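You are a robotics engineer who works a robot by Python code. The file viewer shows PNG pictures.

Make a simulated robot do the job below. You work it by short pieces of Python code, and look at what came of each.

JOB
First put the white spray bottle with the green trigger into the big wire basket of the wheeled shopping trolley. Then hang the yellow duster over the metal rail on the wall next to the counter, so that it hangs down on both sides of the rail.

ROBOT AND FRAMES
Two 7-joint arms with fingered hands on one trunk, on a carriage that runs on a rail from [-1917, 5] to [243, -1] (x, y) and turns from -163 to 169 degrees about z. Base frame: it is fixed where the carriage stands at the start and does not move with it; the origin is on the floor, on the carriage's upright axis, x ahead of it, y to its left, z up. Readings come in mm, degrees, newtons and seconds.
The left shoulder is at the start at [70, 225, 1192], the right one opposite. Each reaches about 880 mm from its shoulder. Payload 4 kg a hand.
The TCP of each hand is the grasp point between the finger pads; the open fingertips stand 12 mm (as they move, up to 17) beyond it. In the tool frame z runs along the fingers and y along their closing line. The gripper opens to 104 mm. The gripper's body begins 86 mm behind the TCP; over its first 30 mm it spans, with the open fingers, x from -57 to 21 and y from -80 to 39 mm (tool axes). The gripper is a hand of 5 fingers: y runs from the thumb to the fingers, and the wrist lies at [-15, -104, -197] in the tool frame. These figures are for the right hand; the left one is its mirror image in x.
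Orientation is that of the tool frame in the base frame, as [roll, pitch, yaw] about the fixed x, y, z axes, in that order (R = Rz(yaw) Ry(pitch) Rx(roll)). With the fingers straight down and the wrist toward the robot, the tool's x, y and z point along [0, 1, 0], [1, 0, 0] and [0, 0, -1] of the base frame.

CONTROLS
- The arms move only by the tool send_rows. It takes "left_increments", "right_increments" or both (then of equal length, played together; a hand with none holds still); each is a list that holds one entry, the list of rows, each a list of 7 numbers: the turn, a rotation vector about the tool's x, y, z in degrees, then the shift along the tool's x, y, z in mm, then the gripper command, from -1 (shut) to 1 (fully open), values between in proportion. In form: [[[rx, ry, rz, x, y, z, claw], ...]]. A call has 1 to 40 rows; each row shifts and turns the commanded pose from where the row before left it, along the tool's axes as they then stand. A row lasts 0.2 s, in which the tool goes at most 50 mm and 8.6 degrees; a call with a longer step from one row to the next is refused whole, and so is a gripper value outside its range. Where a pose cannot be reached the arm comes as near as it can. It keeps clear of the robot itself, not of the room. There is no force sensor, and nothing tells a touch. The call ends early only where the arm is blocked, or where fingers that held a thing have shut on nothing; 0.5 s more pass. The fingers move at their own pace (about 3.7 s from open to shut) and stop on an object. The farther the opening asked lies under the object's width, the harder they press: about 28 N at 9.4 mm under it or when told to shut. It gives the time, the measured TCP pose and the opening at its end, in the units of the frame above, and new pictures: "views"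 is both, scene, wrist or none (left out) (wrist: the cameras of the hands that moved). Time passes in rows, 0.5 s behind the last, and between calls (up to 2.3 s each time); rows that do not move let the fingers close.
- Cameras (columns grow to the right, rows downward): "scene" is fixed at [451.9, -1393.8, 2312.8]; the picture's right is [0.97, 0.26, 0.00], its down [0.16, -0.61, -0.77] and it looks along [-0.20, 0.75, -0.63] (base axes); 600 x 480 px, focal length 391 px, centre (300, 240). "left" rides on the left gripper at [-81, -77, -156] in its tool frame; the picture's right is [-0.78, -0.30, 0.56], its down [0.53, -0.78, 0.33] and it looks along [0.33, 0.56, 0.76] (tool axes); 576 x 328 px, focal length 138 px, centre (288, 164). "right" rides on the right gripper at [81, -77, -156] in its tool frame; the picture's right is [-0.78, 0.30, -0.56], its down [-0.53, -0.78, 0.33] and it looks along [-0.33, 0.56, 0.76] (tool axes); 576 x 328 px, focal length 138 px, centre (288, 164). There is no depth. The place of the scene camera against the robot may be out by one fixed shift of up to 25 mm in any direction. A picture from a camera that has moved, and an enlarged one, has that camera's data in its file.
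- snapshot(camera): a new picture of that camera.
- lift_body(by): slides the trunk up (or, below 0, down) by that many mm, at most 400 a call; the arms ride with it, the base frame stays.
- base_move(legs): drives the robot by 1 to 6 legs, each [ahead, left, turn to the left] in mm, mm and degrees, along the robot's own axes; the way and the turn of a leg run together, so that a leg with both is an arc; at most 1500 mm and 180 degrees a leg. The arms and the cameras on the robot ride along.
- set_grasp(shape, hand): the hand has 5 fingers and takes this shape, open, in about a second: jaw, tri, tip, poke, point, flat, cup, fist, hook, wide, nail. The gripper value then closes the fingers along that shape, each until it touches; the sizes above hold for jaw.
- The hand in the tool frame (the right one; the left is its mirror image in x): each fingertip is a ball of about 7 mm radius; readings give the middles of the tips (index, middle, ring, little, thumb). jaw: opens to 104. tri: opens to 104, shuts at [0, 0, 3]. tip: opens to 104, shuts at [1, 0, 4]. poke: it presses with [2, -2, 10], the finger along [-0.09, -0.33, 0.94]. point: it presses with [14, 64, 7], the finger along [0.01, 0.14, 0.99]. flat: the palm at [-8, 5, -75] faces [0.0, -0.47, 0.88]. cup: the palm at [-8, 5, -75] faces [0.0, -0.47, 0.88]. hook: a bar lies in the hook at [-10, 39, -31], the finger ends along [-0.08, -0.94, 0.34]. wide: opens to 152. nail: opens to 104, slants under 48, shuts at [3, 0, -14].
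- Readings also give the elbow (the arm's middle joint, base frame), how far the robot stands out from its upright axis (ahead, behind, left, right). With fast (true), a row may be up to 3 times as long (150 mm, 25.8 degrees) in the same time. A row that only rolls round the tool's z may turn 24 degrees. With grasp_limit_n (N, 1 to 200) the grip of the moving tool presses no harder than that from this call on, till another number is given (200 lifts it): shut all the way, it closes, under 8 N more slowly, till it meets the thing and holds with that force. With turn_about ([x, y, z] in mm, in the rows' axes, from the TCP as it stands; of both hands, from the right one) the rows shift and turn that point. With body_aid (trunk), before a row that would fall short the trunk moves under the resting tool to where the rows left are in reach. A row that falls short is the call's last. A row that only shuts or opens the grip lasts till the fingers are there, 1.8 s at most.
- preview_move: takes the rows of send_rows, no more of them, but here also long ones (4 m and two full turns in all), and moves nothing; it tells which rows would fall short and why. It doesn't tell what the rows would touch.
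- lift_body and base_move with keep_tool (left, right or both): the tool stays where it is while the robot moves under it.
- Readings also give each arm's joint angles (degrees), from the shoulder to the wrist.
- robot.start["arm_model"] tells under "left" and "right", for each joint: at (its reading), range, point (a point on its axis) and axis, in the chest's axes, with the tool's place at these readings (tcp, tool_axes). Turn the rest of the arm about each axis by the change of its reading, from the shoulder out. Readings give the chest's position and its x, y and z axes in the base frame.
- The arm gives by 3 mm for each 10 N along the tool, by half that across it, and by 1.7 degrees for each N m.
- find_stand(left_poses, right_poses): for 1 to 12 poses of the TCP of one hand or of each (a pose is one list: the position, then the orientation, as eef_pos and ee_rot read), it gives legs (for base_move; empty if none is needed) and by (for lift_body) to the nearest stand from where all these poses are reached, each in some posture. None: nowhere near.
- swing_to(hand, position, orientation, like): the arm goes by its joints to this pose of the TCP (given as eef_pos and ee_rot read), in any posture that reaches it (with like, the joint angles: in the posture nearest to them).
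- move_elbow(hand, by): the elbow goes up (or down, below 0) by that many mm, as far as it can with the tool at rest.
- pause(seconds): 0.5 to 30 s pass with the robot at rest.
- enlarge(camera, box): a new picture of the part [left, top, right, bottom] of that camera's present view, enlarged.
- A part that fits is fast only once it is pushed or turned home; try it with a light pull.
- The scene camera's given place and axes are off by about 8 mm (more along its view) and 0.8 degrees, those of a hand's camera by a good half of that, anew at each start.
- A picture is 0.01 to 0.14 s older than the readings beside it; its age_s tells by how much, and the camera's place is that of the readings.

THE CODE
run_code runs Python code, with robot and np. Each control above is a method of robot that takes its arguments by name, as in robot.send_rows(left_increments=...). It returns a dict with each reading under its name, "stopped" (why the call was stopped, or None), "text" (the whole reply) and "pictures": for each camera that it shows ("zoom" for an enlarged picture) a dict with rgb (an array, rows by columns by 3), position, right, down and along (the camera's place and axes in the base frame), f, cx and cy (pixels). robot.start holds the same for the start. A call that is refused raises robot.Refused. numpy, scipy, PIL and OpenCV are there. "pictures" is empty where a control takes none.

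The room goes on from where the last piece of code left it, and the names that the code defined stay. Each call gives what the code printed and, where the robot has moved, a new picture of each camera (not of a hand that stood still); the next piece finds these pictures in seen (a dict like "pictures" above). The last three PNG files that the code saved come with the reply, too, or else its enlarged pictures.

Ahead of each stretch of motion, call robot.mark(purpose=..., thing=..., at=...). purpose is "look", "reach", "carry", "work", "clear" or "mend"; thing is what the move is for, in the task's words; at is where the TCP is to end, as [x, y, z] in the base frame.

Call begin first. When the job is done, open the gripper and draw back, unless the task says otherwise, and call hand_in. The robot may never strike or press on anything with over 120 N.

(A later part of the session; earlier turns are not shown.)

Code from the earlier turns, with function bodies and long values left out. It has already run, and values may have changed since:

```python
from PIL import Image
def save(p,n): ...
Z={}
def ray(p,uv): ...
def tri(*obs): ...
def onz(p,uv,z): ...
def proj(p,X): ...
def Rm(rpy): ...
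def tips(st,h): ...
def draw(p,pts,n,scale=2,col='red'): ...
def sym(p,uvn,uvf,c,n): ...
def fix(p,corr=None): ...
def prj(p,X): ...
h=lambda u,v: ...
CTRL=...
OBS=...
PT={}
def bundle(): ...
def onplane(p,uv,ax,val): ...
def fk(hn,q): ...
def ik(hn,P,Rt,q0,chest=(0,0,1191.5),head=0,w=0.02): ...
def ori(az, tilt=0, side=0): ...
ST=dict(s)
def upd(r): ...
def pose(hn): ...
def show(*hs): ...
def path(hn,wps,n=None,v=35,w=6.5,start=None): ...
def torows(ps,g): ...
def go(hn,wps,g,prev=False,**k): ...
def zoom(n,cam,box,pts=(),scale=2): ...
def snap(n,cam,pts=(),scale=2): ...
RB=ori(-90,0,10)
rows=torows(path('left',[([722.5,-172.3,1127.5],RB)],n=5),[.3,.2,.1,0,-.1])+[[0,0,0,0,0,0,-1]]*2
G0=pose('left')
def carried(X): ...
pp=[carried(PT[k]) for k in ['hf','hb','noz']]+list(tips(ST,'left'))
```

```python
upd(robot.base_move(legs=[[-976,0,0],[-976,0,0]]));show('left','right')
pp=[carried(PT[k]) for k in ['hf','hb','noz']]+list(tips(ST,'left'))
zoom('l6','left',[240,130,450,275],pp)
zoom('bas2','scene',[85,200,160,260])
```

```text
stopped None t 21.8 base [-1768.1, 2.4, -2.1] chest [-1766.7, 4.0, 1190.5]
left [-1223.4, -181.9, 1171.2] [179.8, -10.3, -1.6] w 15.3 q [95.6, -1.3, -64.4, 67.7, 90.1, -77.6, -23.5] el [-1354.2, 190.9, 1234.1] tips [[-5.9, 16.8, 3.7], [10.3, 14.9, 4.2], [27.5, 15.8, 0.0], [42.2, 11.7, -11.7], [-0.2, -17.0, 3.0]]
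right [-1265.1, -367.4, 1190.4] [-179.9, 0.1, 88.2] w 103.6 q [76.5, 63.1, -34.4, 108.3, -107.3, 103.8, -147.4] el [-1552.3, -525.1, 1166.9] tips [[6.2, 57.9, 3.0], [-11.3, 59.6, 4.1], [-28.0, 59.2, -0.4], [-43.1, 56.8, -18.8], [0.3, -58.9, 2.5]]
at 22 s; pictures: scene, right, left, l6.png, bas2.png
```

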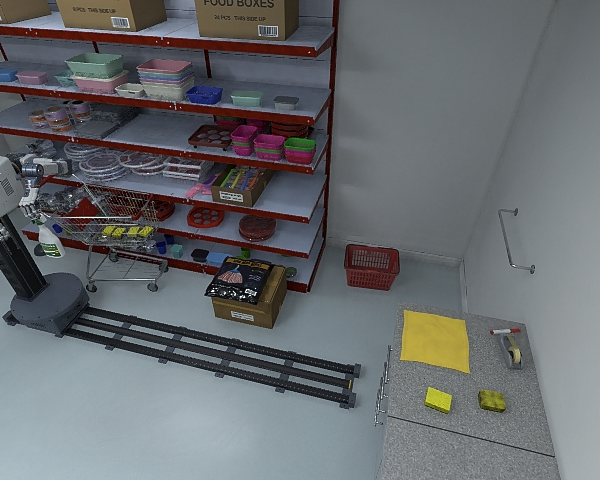

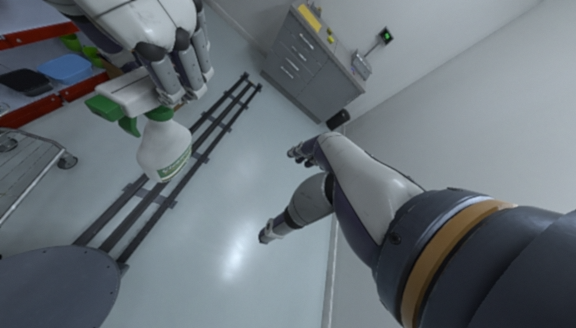

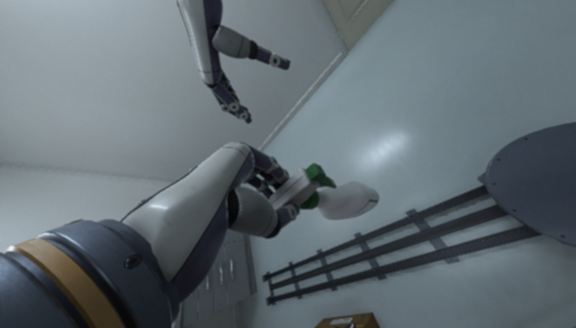

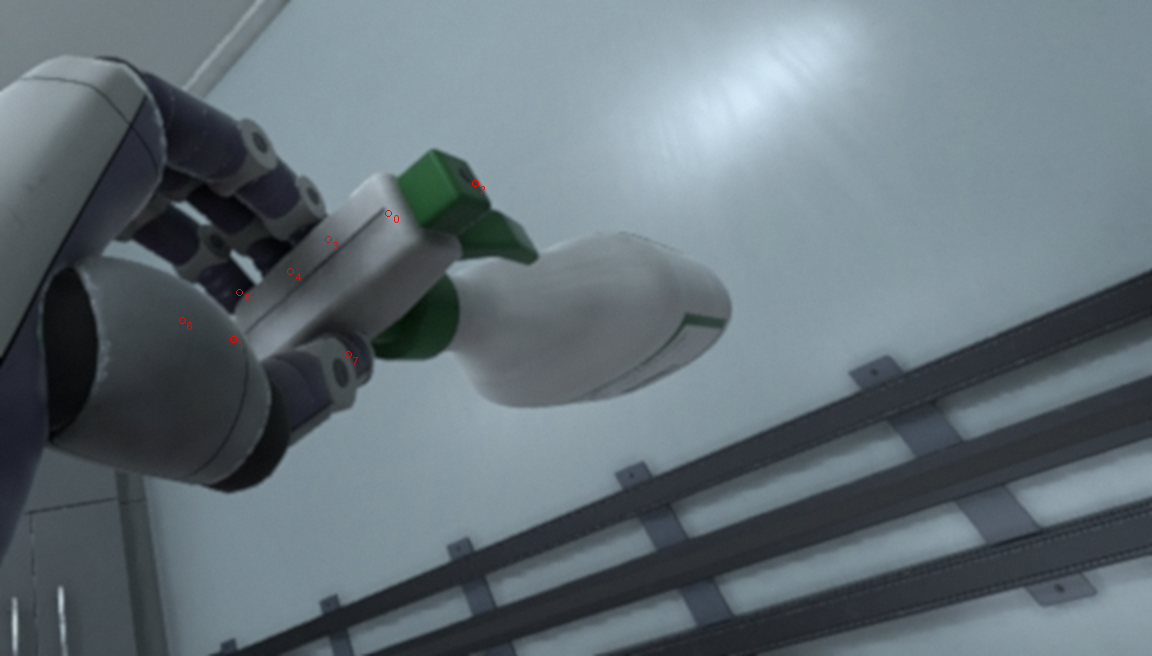

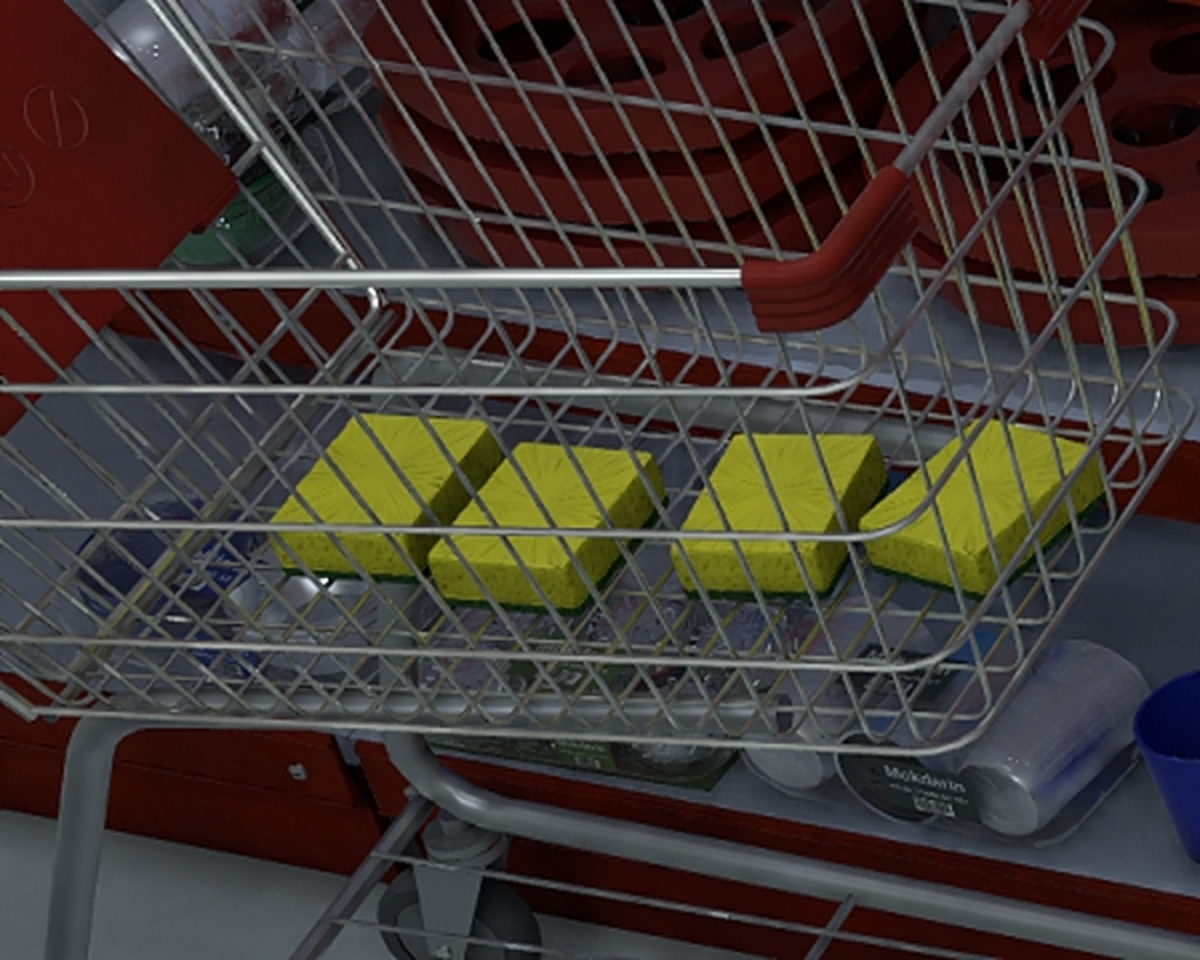

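```python
RP=ori(-80,0,10)
wps=[([-1250,150,1135],ori(-85,0,10)),([-1330,460,1075],RP)]
go('left',wps,-1,prev=True,v=38)
rows=torows(path('left',wps+[([-1330,460,735],RP)]),-1);print(robot.preview_move(left_increments=[rows])['text'])
r=go('left',wps,-1,v=38)
zoom('l7','left',[230,90,500,328])
zoom('bas3','scene',[50,130,190,260])
```

```text
20 every row is in reach
left fingertips at the last pose, as now bent (base frame): [[-1331.0, 444.0, 1072.0], [-1316.0, 448.0, 1075.0], [-1299.0, 450.0, 1082.0], [-1287.0, 456.0, 1096.0], [-1331.0, 478.0, 1074.0]]
every row is in reach
left fingertips at the last pose, as now bent (base frame): [[-1331.0, 445.0, 732.0], [-1316.0, 448.0, 735.0], [-1299.0, 450.0, 742.0], [-1287.0, 456.0, 756.0], [-1331.0, 478.0, 734.0]]
stopped None t 26.9 base [-1768.2, 2.4, -2.1] chest [-1768.5, 5.3, 1188.6]
left [-1331.5, 459.8, 1077.1] [-179.9, -10.1, 9.7] w 15.5 q [60.3, 94.0, -47.8, 96.3, 126.7, -83.4, -76.8] el [-1680.2, 566.5, 1207.3] tips [[-6.2, 14.7, 4.2], [10.3, 14.9, 4.2], [28.0, 15.4, -0.2], [42.2, 11.7, -11.7], [-0.2, -17.0, 3.0]]
at 27 s; pictures: scene, left, l7.png, bas3.png
```

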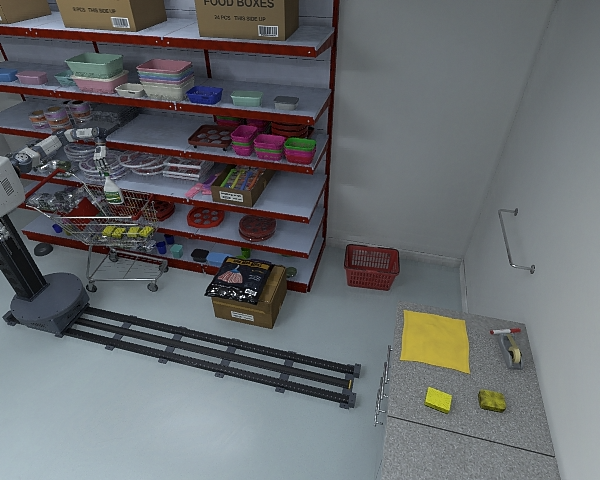

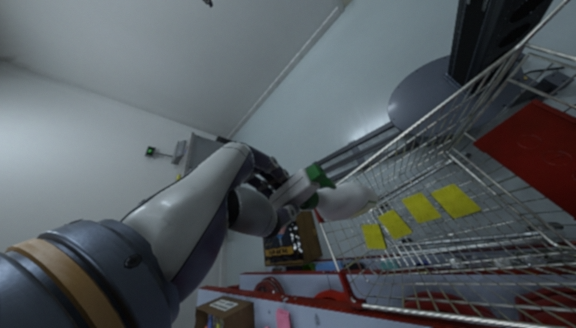

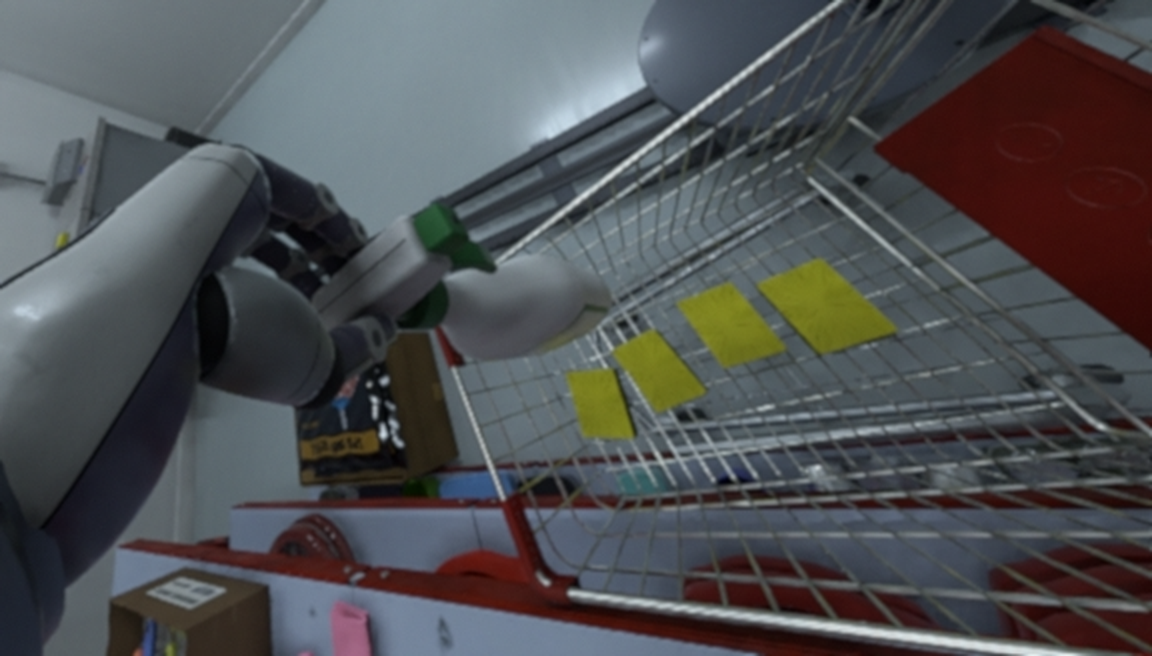

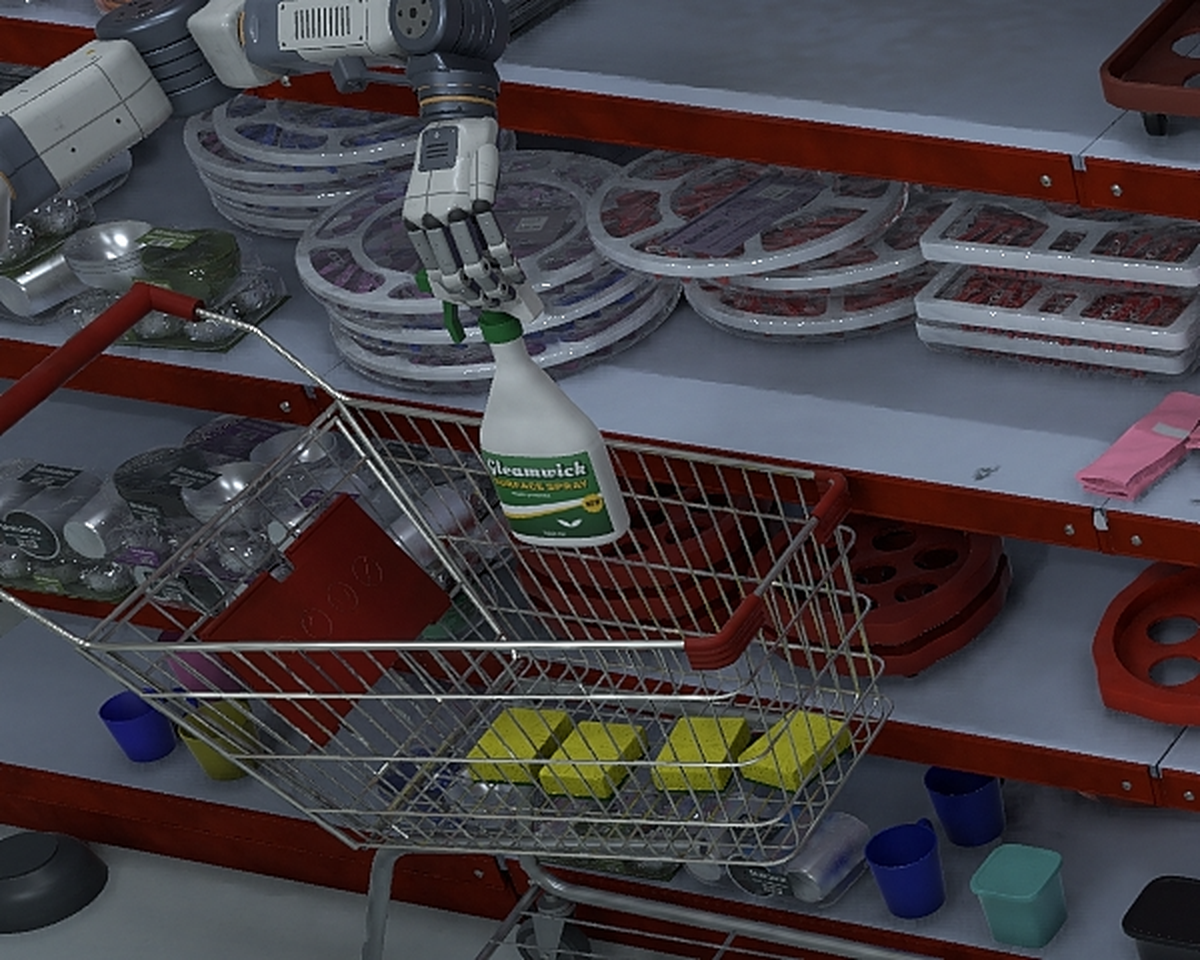

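```python
zoom('l8','left',[345,170,495,260])
zoom('l9','left',[380,70,530,200])
ell=lambda z,a=52,b=31:[[724+a*np.cos(t),-172+b*np.sin(t),z] for t in np.linspace(0,2*np.pi,13)[:-1]]
zoom('bot2','scene',[80,150,140,210],[carried(p) for p in [PT['trig'],PT['noz'],[725,-172,1080]]+ell(872,50,29)]+list(tips(ST,'left')))
```

```text
at 27 s; pictures: l8.png, l9.png, bot2.png
```

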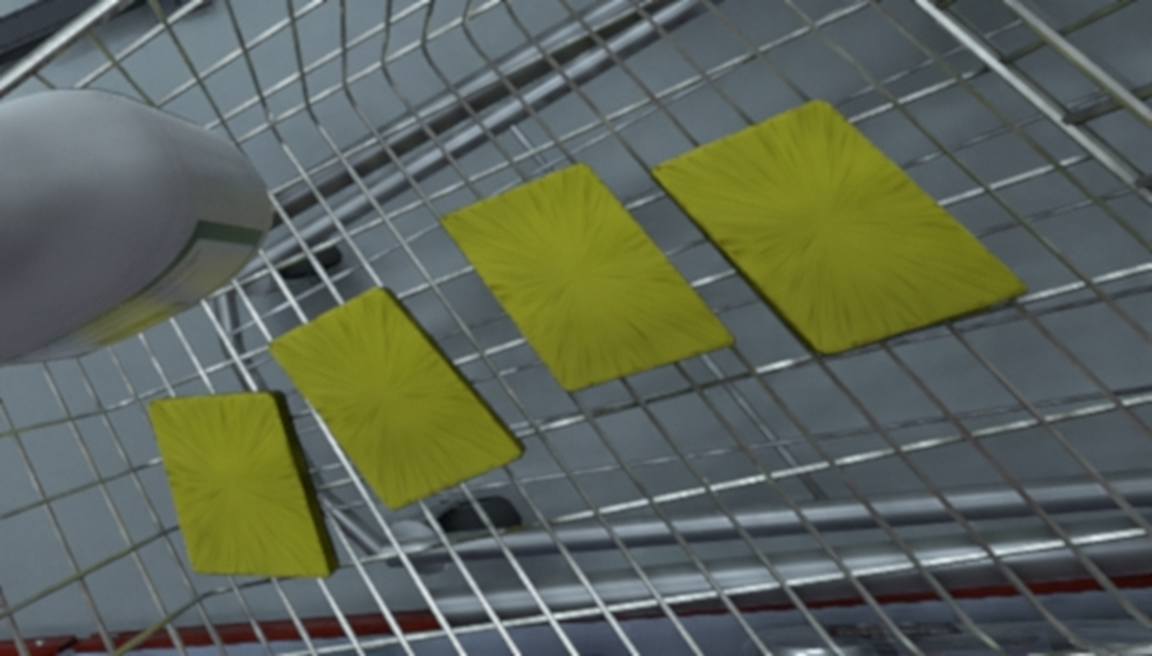

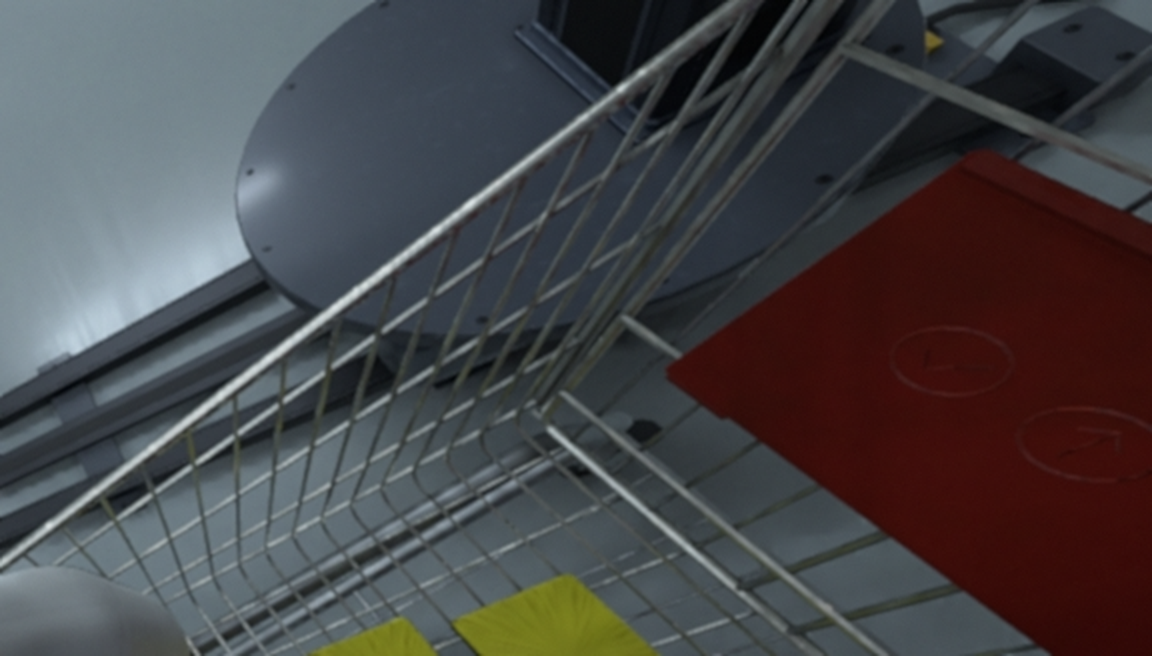

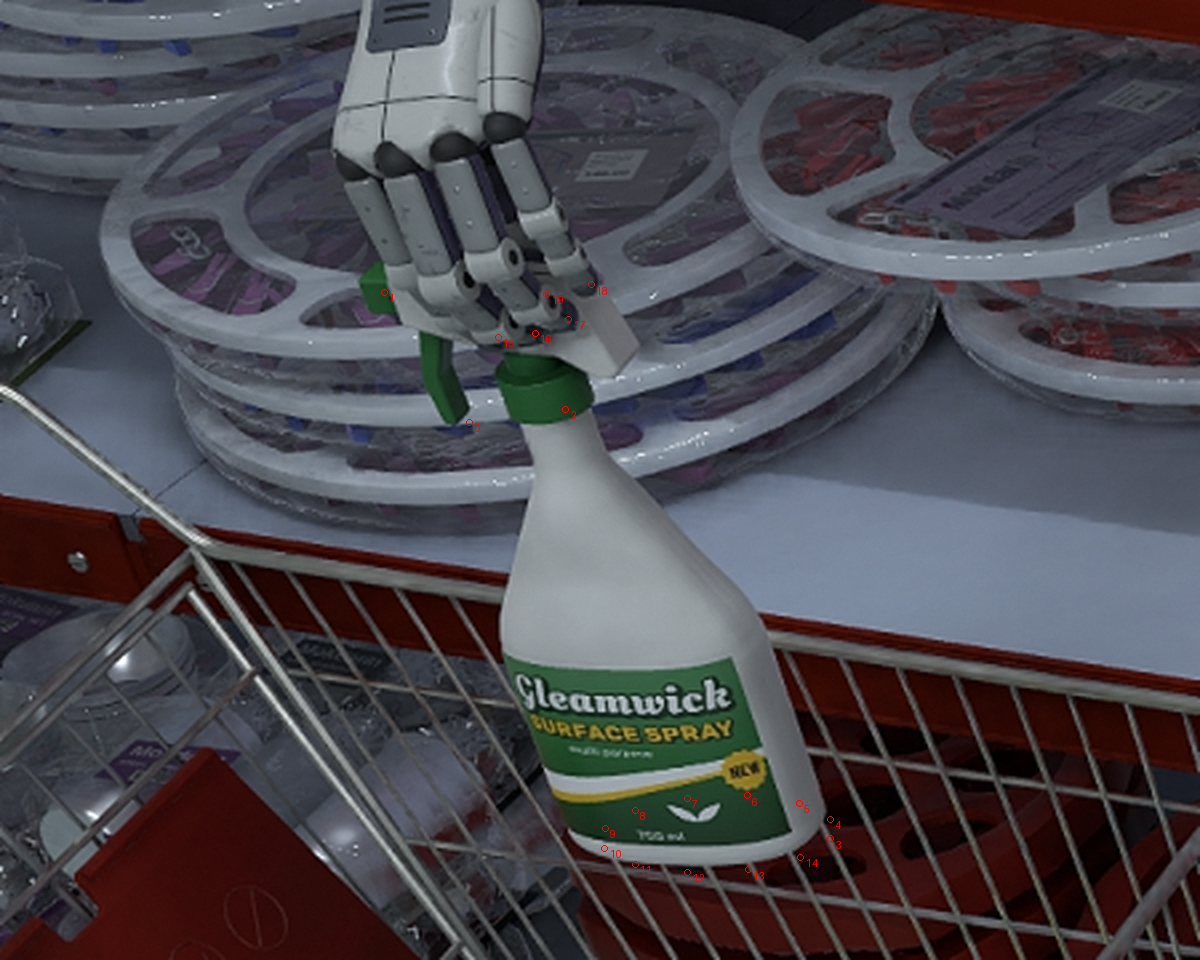

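```python
CTRL.append((Z['bot2'],h(456,418),carried(PT['trig']+[-1,-2,0])))
SP={'s1NL':((271,527),(820,98)),'s1FL':((360,415),(1028,291)),'s1FR':((487,421),(826,353)),
's2NL':((430,556),(584,162)),'s2NR':((570,563),(441,219)),'s2FL':((523,444),(736,343)),'s2FR':((655,454),(568,391)),
's3NL':((672,543),(381,287)),'s3NR':((812,545),(269,347)),'s3FL':((735,435),(522,453)),'s3FR':((875,435),(391,509)),
's4NL':((861,520),(272,392)),'s4NR':((968,553),(147,402)),'s4FL':((992,417),(329,575)),'s4FR':((1096,447),(194,572))}
for k,(a,b) in SP.items(): OBS[k]=[(Z['bas2'],h(*a)),(Z['l8'],h(*b))]
OBS['flap']=[(Z['bas3'],h(322,745)),(Z['l9'],h(668,372))]
OBS['rimF1']=[(Z['bas2'],h(900,170)),(Z['l7'],h(456,368))]
OBS['rimF2']=[(Z['bas3'],h(812,474)),(Z['l7'],h(572,594))]
bundle()
print('sponge bottom',[onplane(Z['bas2'],h(*uv),1,PT[k][1]) for k,uv in [('s2NR',(580,615)),('s3NR',(826,600)),('s4NR',(978,603)),('s1NL',(284,574))]])
```

```text
scene [-16.5  -14.67  -2.48  -0.1    0.48   0.18]
left [ 1.36 -6.9  10.17  0.08 -0.44  0.07]
right [ 4.7   3.    3.68 -0.02 -0.    0.25]
FL [613.2 -66.4 871.3] [0.6 0.4 1.5]
FR [894.6 -61.3 871.7] [1.3 0.9 1.8]
NR [ 895.5 -344.9  871.7] [1.1 1.2 1.5]
NL [ 612.7 -350.8  871.5] [0.8 1.  1.6]
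cFR [1165.2   -5.3  868.6] [2.2 1.5 1.7]
cFL [584.4  -3.6 867.6] [0.6 0.6 1.7]
hf [ 683.6 -172.5 1143.7] [0.7 0.6 1. ]
hb [ 749.6 -172.5 1140.1] [0.8 0.6 1. ]
noz [ 665.7 -171.8 1131.3] [0.8 0.7 1.1]
trig [ 681.9 -172.5 1072.4] [0.8 0.7 1.3]
mk [1001.1 -106.4  878.8] [1.9 1.2 2.1]
fl1 [1167.5  177.3 1050.9] [2.6 2.  2. ]
fl2 [1169.2  657.8 1051.3] [3.1 4.7 2.2]
b1 [1076.1  184.5 1051.4] [2.3 2.  2. ]
b2 [1081.2  648.2 1051.5] [2.9 4.7 2.2]
yel [ 4.168e+02 -2.000e-01  1.320e+01] [1.6 2.4 6.5]
hd1 [ 573.  -202.2  758.2] [1.2 1.7 3.5]
hd2 [ 571.9 -401.4  762.4] [1.2 1.5 2.9]
sp1 [ 726.  -463.7  894.7] [1.3 1.5 2.4]
s1NL [-1548.    447.3   518.6] [1.3 1.2 3.2]
s1FL [-1561.3   534.4   517.2] [1.3 1.2 3.5]
s1FR [-1497.5   543.5   519.5] [1.2 1.3 3.5]
s2NL [-1463.2   447.1   518.8] [1.3 1.3 3. ]
s2NR [-1397.8   456.3   520.1] [1.4 1.5 3.1]
s2FL [-1473.4   534.2   517.2] [1.2 1.2 3.4]
s2FR [-1408.5   541.7   518. ] [1.2 1.2 3.2]
s3NL [-1358.8   480.3   521.5] [1.3 1.4 2.9]
s3NR [-1295.7   496.2   521.1] [1.4 1.4 2.8]
s3FL [-1379.3   563.6   518.9] [1.3 1.3 3.2]
s3FR [-1315.6   579.6   519.1] [1.3 1.3 3. ]
s4NL [-1286.2   518.7   519.5] [1.5 1.5 3. ]
s4NR [-1221.9   509.9   521.5] [1.7 1.7 3. ]
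s4FL [-1273.3   606.1   516.5] [1.7 1.8 3.7]
s4FR [-1209.7   597.2   519.4] [1.5 1.4 2.9]
flap [-1627.6   366.    584.1] [1.4 1.3 2.9]
rimF1 [-1175.5   482.2   761. ] [2.1 1.7 2.8]
rimF2 [-1233.2   682.1   765. ] [1.5 1.4 2.8]
rms 0.5828519968553848 2.420649292088858
sponge bottom [array([-1401. ,   456.3,   489.4]), array([-1298.6,   496.2,   487.9]), array([-1227.3,   509.9,   489.9]), array([-1551.2,   447.3,   490.3])]
at 27 s; pictures: none, as the robot has not moved
```

```python
def plane(p,a,b):
    q=fix(p);o,d1=ray(q,a);_,d2=ray(q,b);n=np.cross(d1,d2);return n/np.linalg.norm(n),o
def line_at(pl1,pl2,ax,val):
    e=np.eye(3)[ax];return np.linalg.solve(np.array([pl1[0],pl2[0],e]),[pl1[0]@pl1[1],pl2[0]@pl2[1],val]).round(1)
p1=plane(Z['bas2'],h(0,280),h(740,277));p2=plane(Z['l9'],h(50,525),h(740,5))
print('rim',[line_at(p1,p2,0,x) for x in(-1550,-1400,-1300,-1220)])
p1=plane(Z['bas2'],h(140,720),h(900,750));p2=plane(Z['l9'],h(240,563),h(415,467))
print('low',[line_at(p1,p2,0,x) for x in(-1550,-1400,-1300,-1220)])
print('bend',[onplane(Z['l8'],h(*uv),2,490) for uv in[(283,145),(318,122),(352,102),(392,80),(432,57)]])
print('front low',onplane(Z['bas2'],h(1000,715),2,500),onplane(Z['bas2'],h(1185,445),2,500))
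print('tube',[onplane(Z['l8'],h(*uv),2,475) for uv in[(275,215),(640,0)]])
# bottle in the hand: silhouette now against that at the grasp
import cv2
pp=[carried(p) for p in ell(985,51,31)+ell(880,51,31)]
draw(fix(Z['l7']),pp,'a.png',3)
Image.open('a.png').crop((580,280,1080,660)).resize((1250,950),Image.LANCZOS).save('a.png')
zoom('l10','left',[240,130,450,275],[carried(PT[k]) for k in ['hf','hb','noz']])
```

```text
rim [array([-1550. ,   305.7,   759.8]), array([-1400. ,   345. ,   760.5]), array([-1300. ,   371.2,   760.9]), array([-1220. ,   392.1,   761.3])]
low [array([-1550. ,   340. ,   489.2]), array([-1400. ,   368.4,   490.2]), array([-1300. ,   387.3,   490.9]), array([-1220. ,   402.5,   491.4])]
bend [array([-1344.1,   392. ,   490. ]), array([-1366.4,   385.7,   490. ]), array([-1386.7,   381.1,   490. ]), array([-1409.6,   376.6,   490. ]), array([-1431.8,   371.7,   490. ])]
front low [-1165.1   430.4   500. ] [-1187.6   630.6   500. ]
tube [array([-1320.4,   426.5,   475. ]), array([-1522.5,   375.5,   475. ])]
at 27 s; pictures: a.png, l10.png
```

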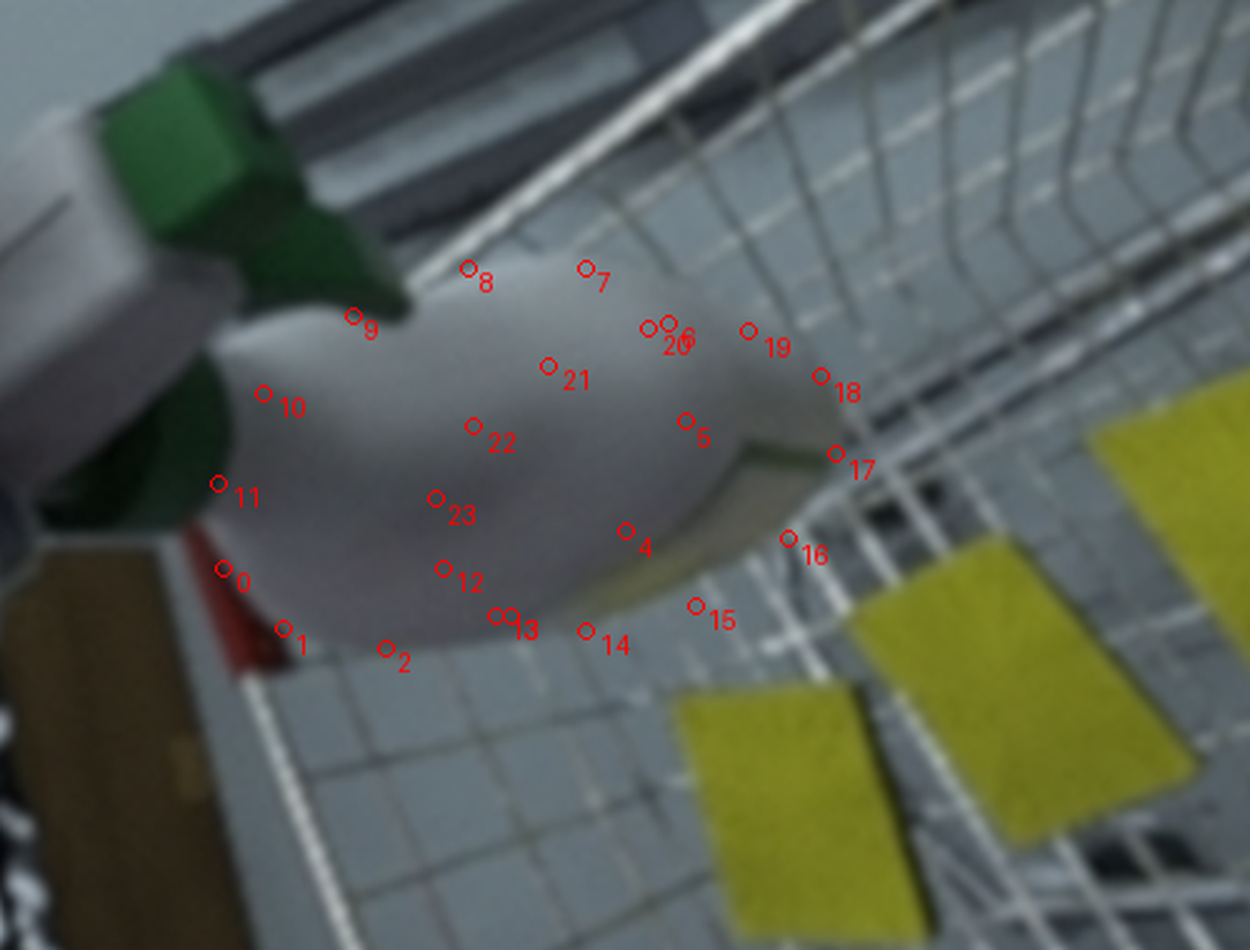

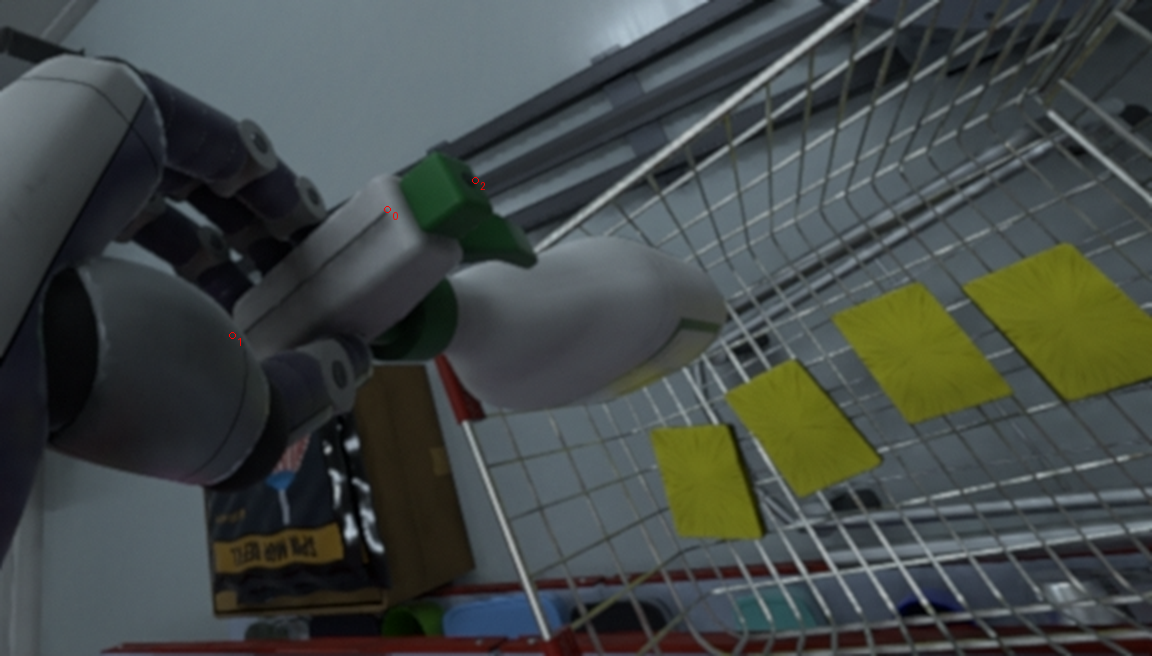

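```python
RP=ori(-77,0,10)
robot.mark(purpose='carry',thing='white spray bottle',at=[-1308,449,744])
r=go('left',[([-1310,450,900],RP),([-1308,449,768],RP)],-1,v=32)
pp=[carried(p) for p in ell(872,50,29)]+[PT[k] for k in SP]
zoom('l11','left',[300,130,576,328],pp)
zoom('bas4','scene',[100,190,175,250],pp)
```

```text
stopped None t 30.3 base [-1768.1, 2.4, -2.1] chest [-1766.7, 5.6, 1190.5]
left [-1305.6, 450.0, 767.8] [179.9, -9.8, 12.9] w 15.5 q [39.4, 79.0, -70.1, 83.5, 129.8, -46.9, -102.8] el [-1622.2, 554.6, 1135.5] tips [[-6.2, 14.7, 4.2], [10.3, 14.9, 4.2], [27.1, 15.2, -0.6], [42.2, 11.7, -11.7], [-0.2, -17.0, 3.0]]
at 30 s; pictures: scene, left, l11.png, bas4.png
```

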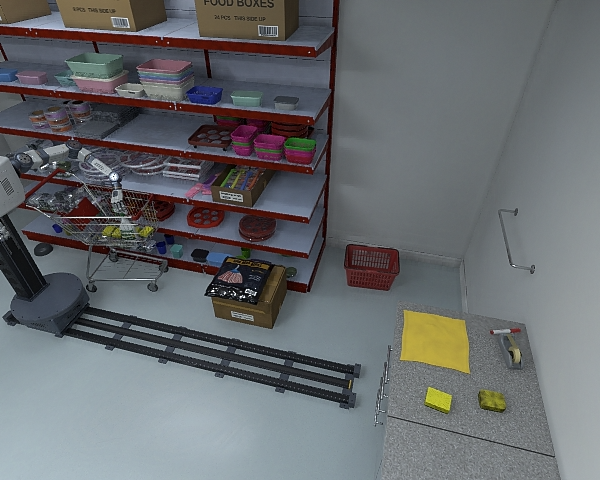

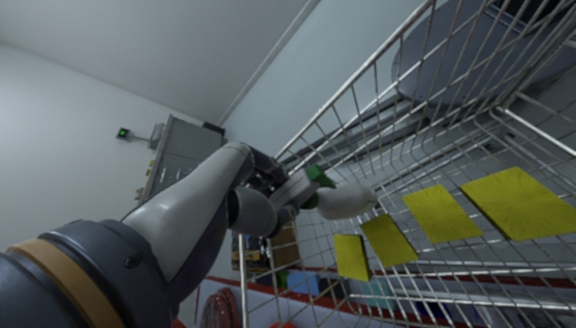

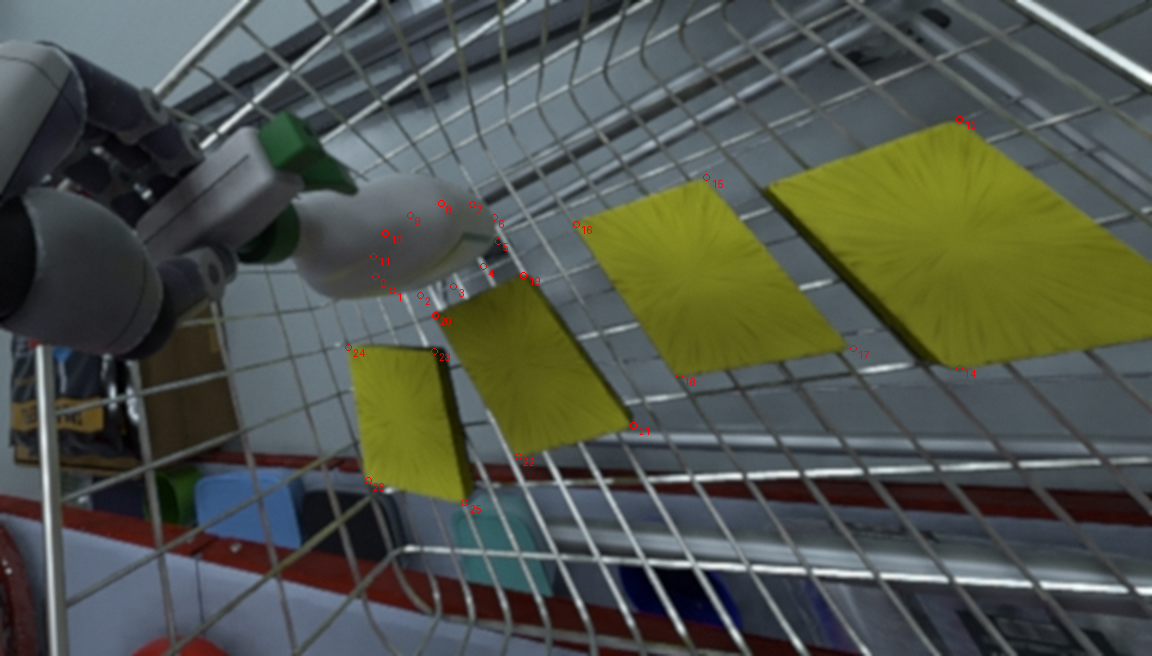

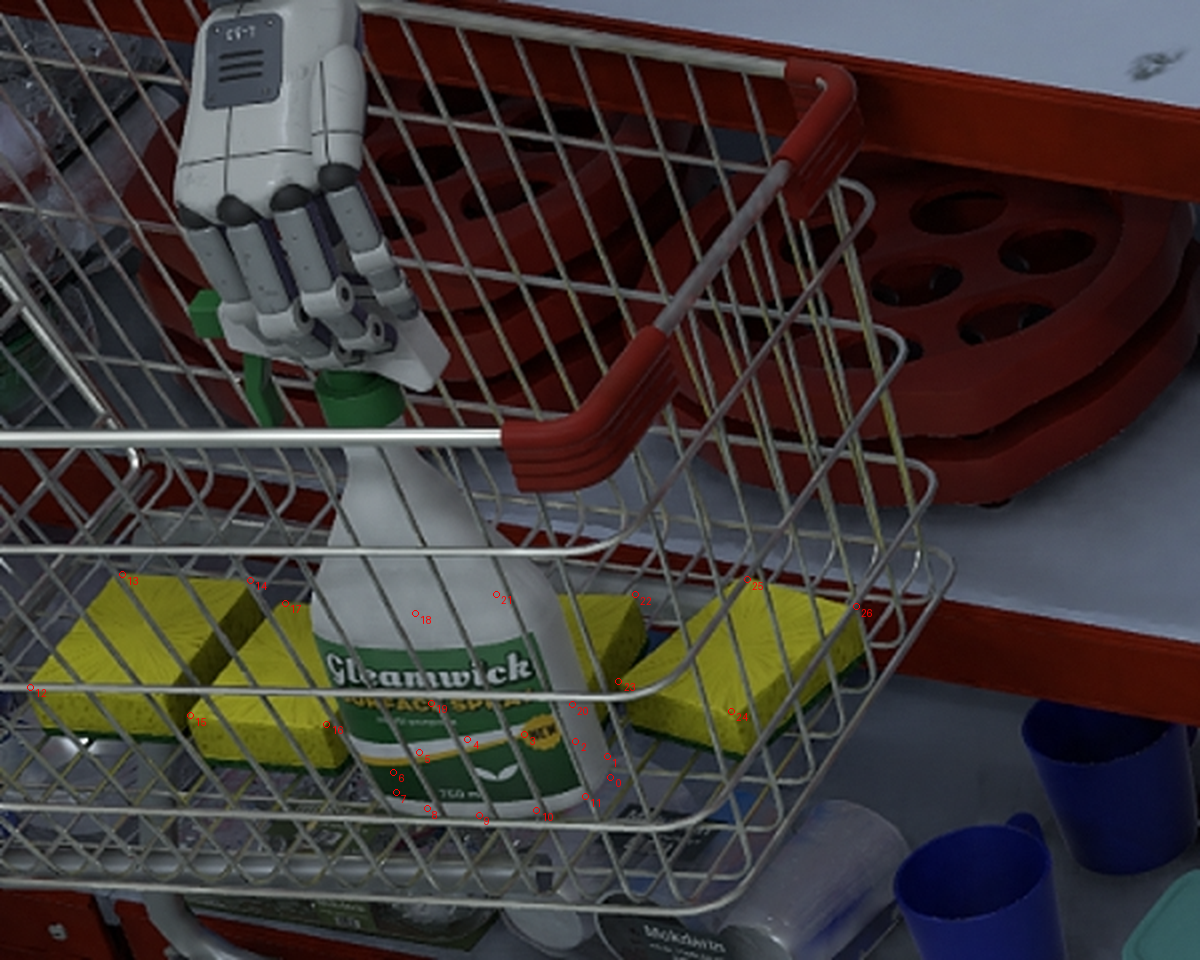

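```python
r=go('left',[([-1305.6,451,742.5],RP)],-1,n=5)
pp=[carried(p) for p in ell(872,50,29)]
zoom('l12','left',[240,130,450,275],[carried(PT[k]) for k in ['hf','hb','noz']])
zoom('bas5','scene',[100,190,175,250],pp)
```

```text
stopped None t 31.4 base [-1768.1, 2.4, -2.1] chest [-1766.8, 5.5, 1190.5]
left [-1304.5, 450.3, 744.9] [179.9, -9.9, 12.9] w 15.1 q [37.4, 76.6, -70.0, 80.2, 131.1, -46.1, -106.0] el [-1617.3, 552.1, 1117.0] tips [[-6.2, 14.7, 4.2], [10.3, 14.9, 4.2], [27.9, 15.0, 0.4], [42.2, 11.7, -11.7], [-0.8, -16.8, 2.6]]
at 31 s; pictures: scene, left, l12.png, bas5.png
```

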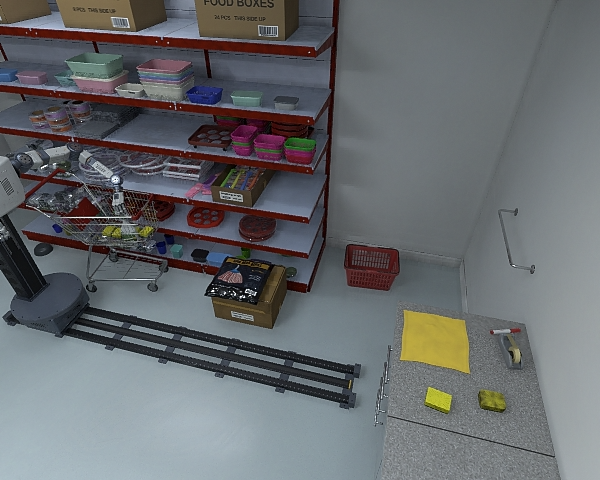

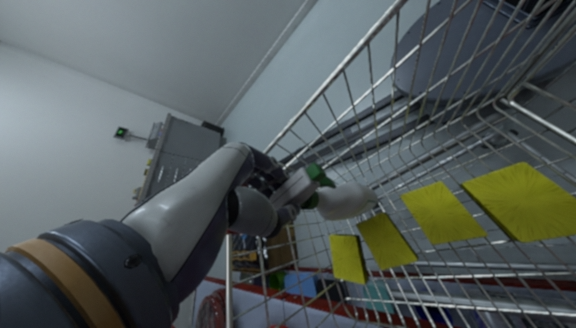

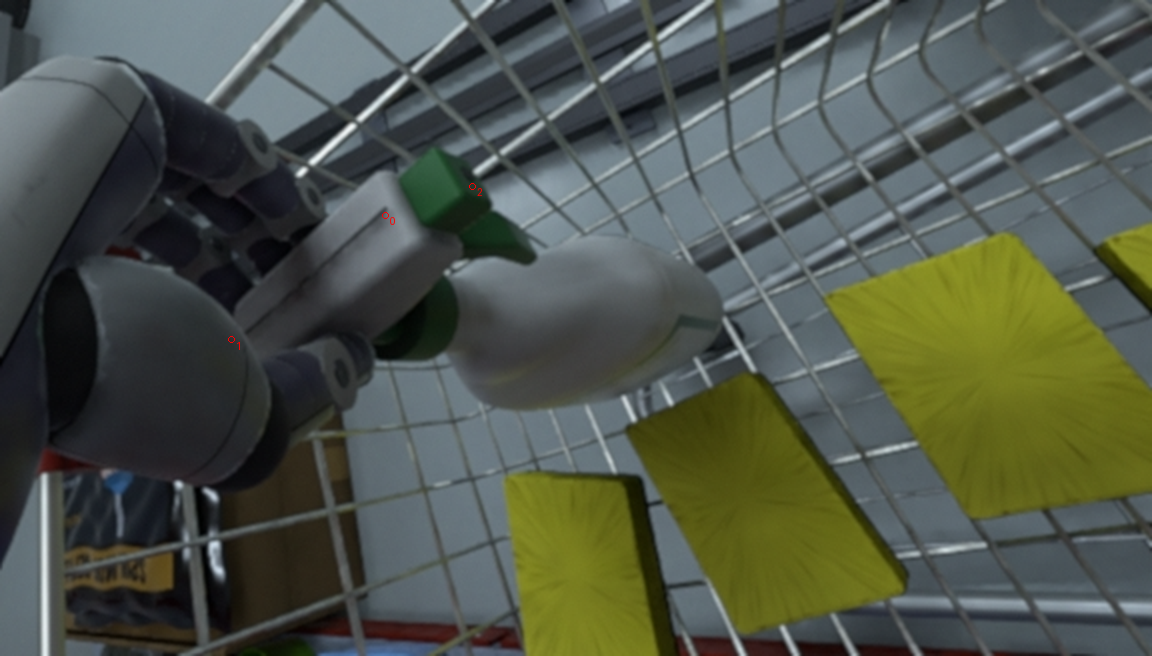

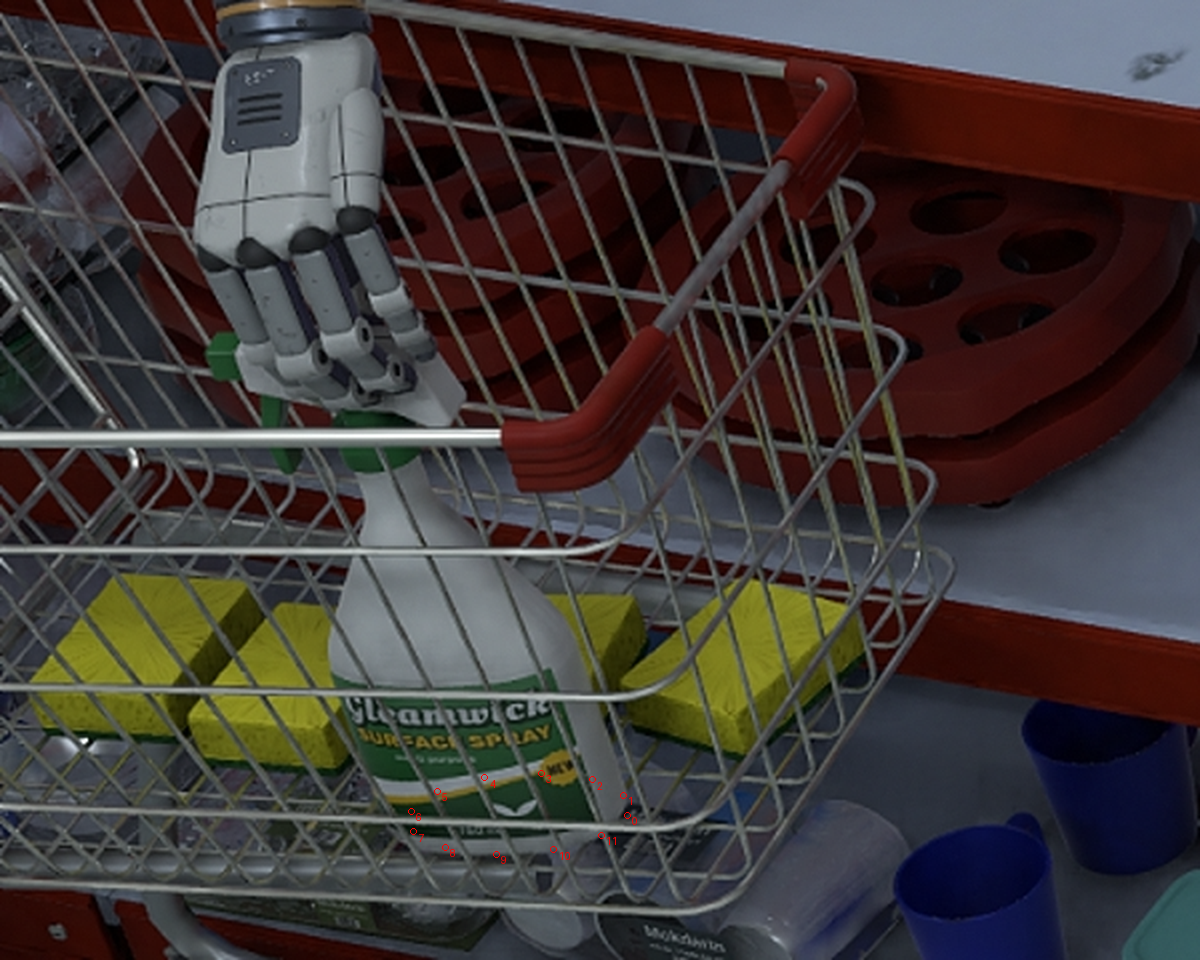

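```python
robot.mark(purpose='clear',thing='white spray bottle',at=[-1310,450,870])
rows=[[0,0,0,0,0,0,0.05]]+torows(path('left',[([-1306,450,800],RP),([-1310,450,870],RP)],n=6),0.05)
r=upd(robot.send_rows(left_increments=[rows]));show()
zoom('bas6','scene',[90,170,190,250])
q=np.array(ST['left_joint angles']);q0=np.array([80,10,-60,90,80,-80,0.])
for hd in(0,-10):
  for P,Rr in [([663,-117,1000],ori(-45)),([663,-117,878],ori(-45)),([720,-150,1250],ori(-35,25)),([1110,400,1400],ori(0,50)),([1105,400,1150],ori(0,50)),([1005,400,995],ori(0,55))]:
    print(hd,P,ik('left',P,Rr,q0,(240,0,1191),hd))
```

```text
stopped None t 34.9 base [-1768.1, 2.4, -2.1] chest [-1767.3, 5.3, 1191.0]
left [-1312.2, 448.4, 867.7] [180.0, -10.2, 13.4] w 54.6 q [43.0, 88.7, -63.7, 94.2, 127.1, -53.1, -92.3] el [-1654.8, 566.2, 1179.0] tips [[-5.5, 34.9, 3.6], [11.4, 34.4, 4.1], [27.7, 34.9, 1.3], [43.0, 37.0, -12.1], [0.0, -36.5, 2.3]]
0 [663, -117, 1000] (array([ 67.3,   8.9, -68.3, 115.2,  46.7, -90.8,  47.1]), np.float64(0.0), array([ 625.,  259., 1067.]), array([ 600.,  -32., 1197.]))
0 [663, -117, 878] (array([ 51.9,  11.7, -74.3, 111.6,  31.2, -80.5,  42.2]), np.float64(0.0), array([578., 275., 987.]), array([ 600.,  -32., 1075.]))
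0 [720, -150, 1250] (array([ 89.6,   1.5, -53.8, 107.2,  43.4, -93.9,  52.7]), np.float64(0.0), array([ 650.,  218., 1200.]), array([ 583.,  -36., 1385.]))
0 [1110, 400, 1400] (array([111.6,  19.6, -55.6,   7.5,  79.6, -31.4, -26.2]), np.float64(1.9), array([ 609.,  324., 1321.]), array([ 890.,  414., 1446.]))
0 [1105, 400, 1150] (array([ 68.6,  35.4, -35.8,  53.6,  43.2, -22.5,   5.8]), np.float64(0.0), array([ 580.,  413., 1103.]), array([ 887.,  415., 1197.]))
0 [1005, 400, 995] (array([ 29.5,  27.9,  -1.7,  78.3,  41. , -16.8, -14. ]), np.float64(0.0), array([476., 383., 939.]), array([ 783.,  415., 1023.]))
-10 [663, -117, 1000] (array([ 64.5,  19.1, -64.1, 123.3,  45.7, -95.3,  51.6]), np.float64(0.0), array([ 659.,  250., 1058.]), array([ 600.,  -32., 1197.]))
-10 [663, -117, 878] (array([ 48.2,  21.8, -69.7, 119.4,  28.7, -83.9,  46.5]), np.float64(0.0), array([608., 274., 981.]), array([ 600.,  -32., 1075.]))
-10 [720, -150, 1250] (array([  88.5,   11.1,  -51. ,  114.6,   43.6, -100.9,   55.6]), np.float64(0.0), array([ 688.,  200., 1195.]), array([ 583.,  -36., 1385.]))
-10 [1110, 400, 1400] (array([103.7,  43.5, -50.9,  39.3,  58.9, -40. ,  -3.4]), np.float64(0.0), array([ 630.,  386., 1264.]), array([ 892.,  415., 1447.]))
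-10 [1105, 400, 1150] (array([ 56.4,  49.5, -23.2,  65.6,  40.5, -26.9,   9.8]), np.float64(0.0), array([ 588.,  425., 1081.]), array([ 887.,  415., 1197.]))
-10 [1005, 400, 995] (array([ 17.6,  30.8,  16.5,  86. ,  45.6, -21. , -19.8]), np.float64(0.0), array([483., 367., 921.]), array([ 783.,  415., 1023.]))
at 35 s; pictures: scene, left, bas6.png
```

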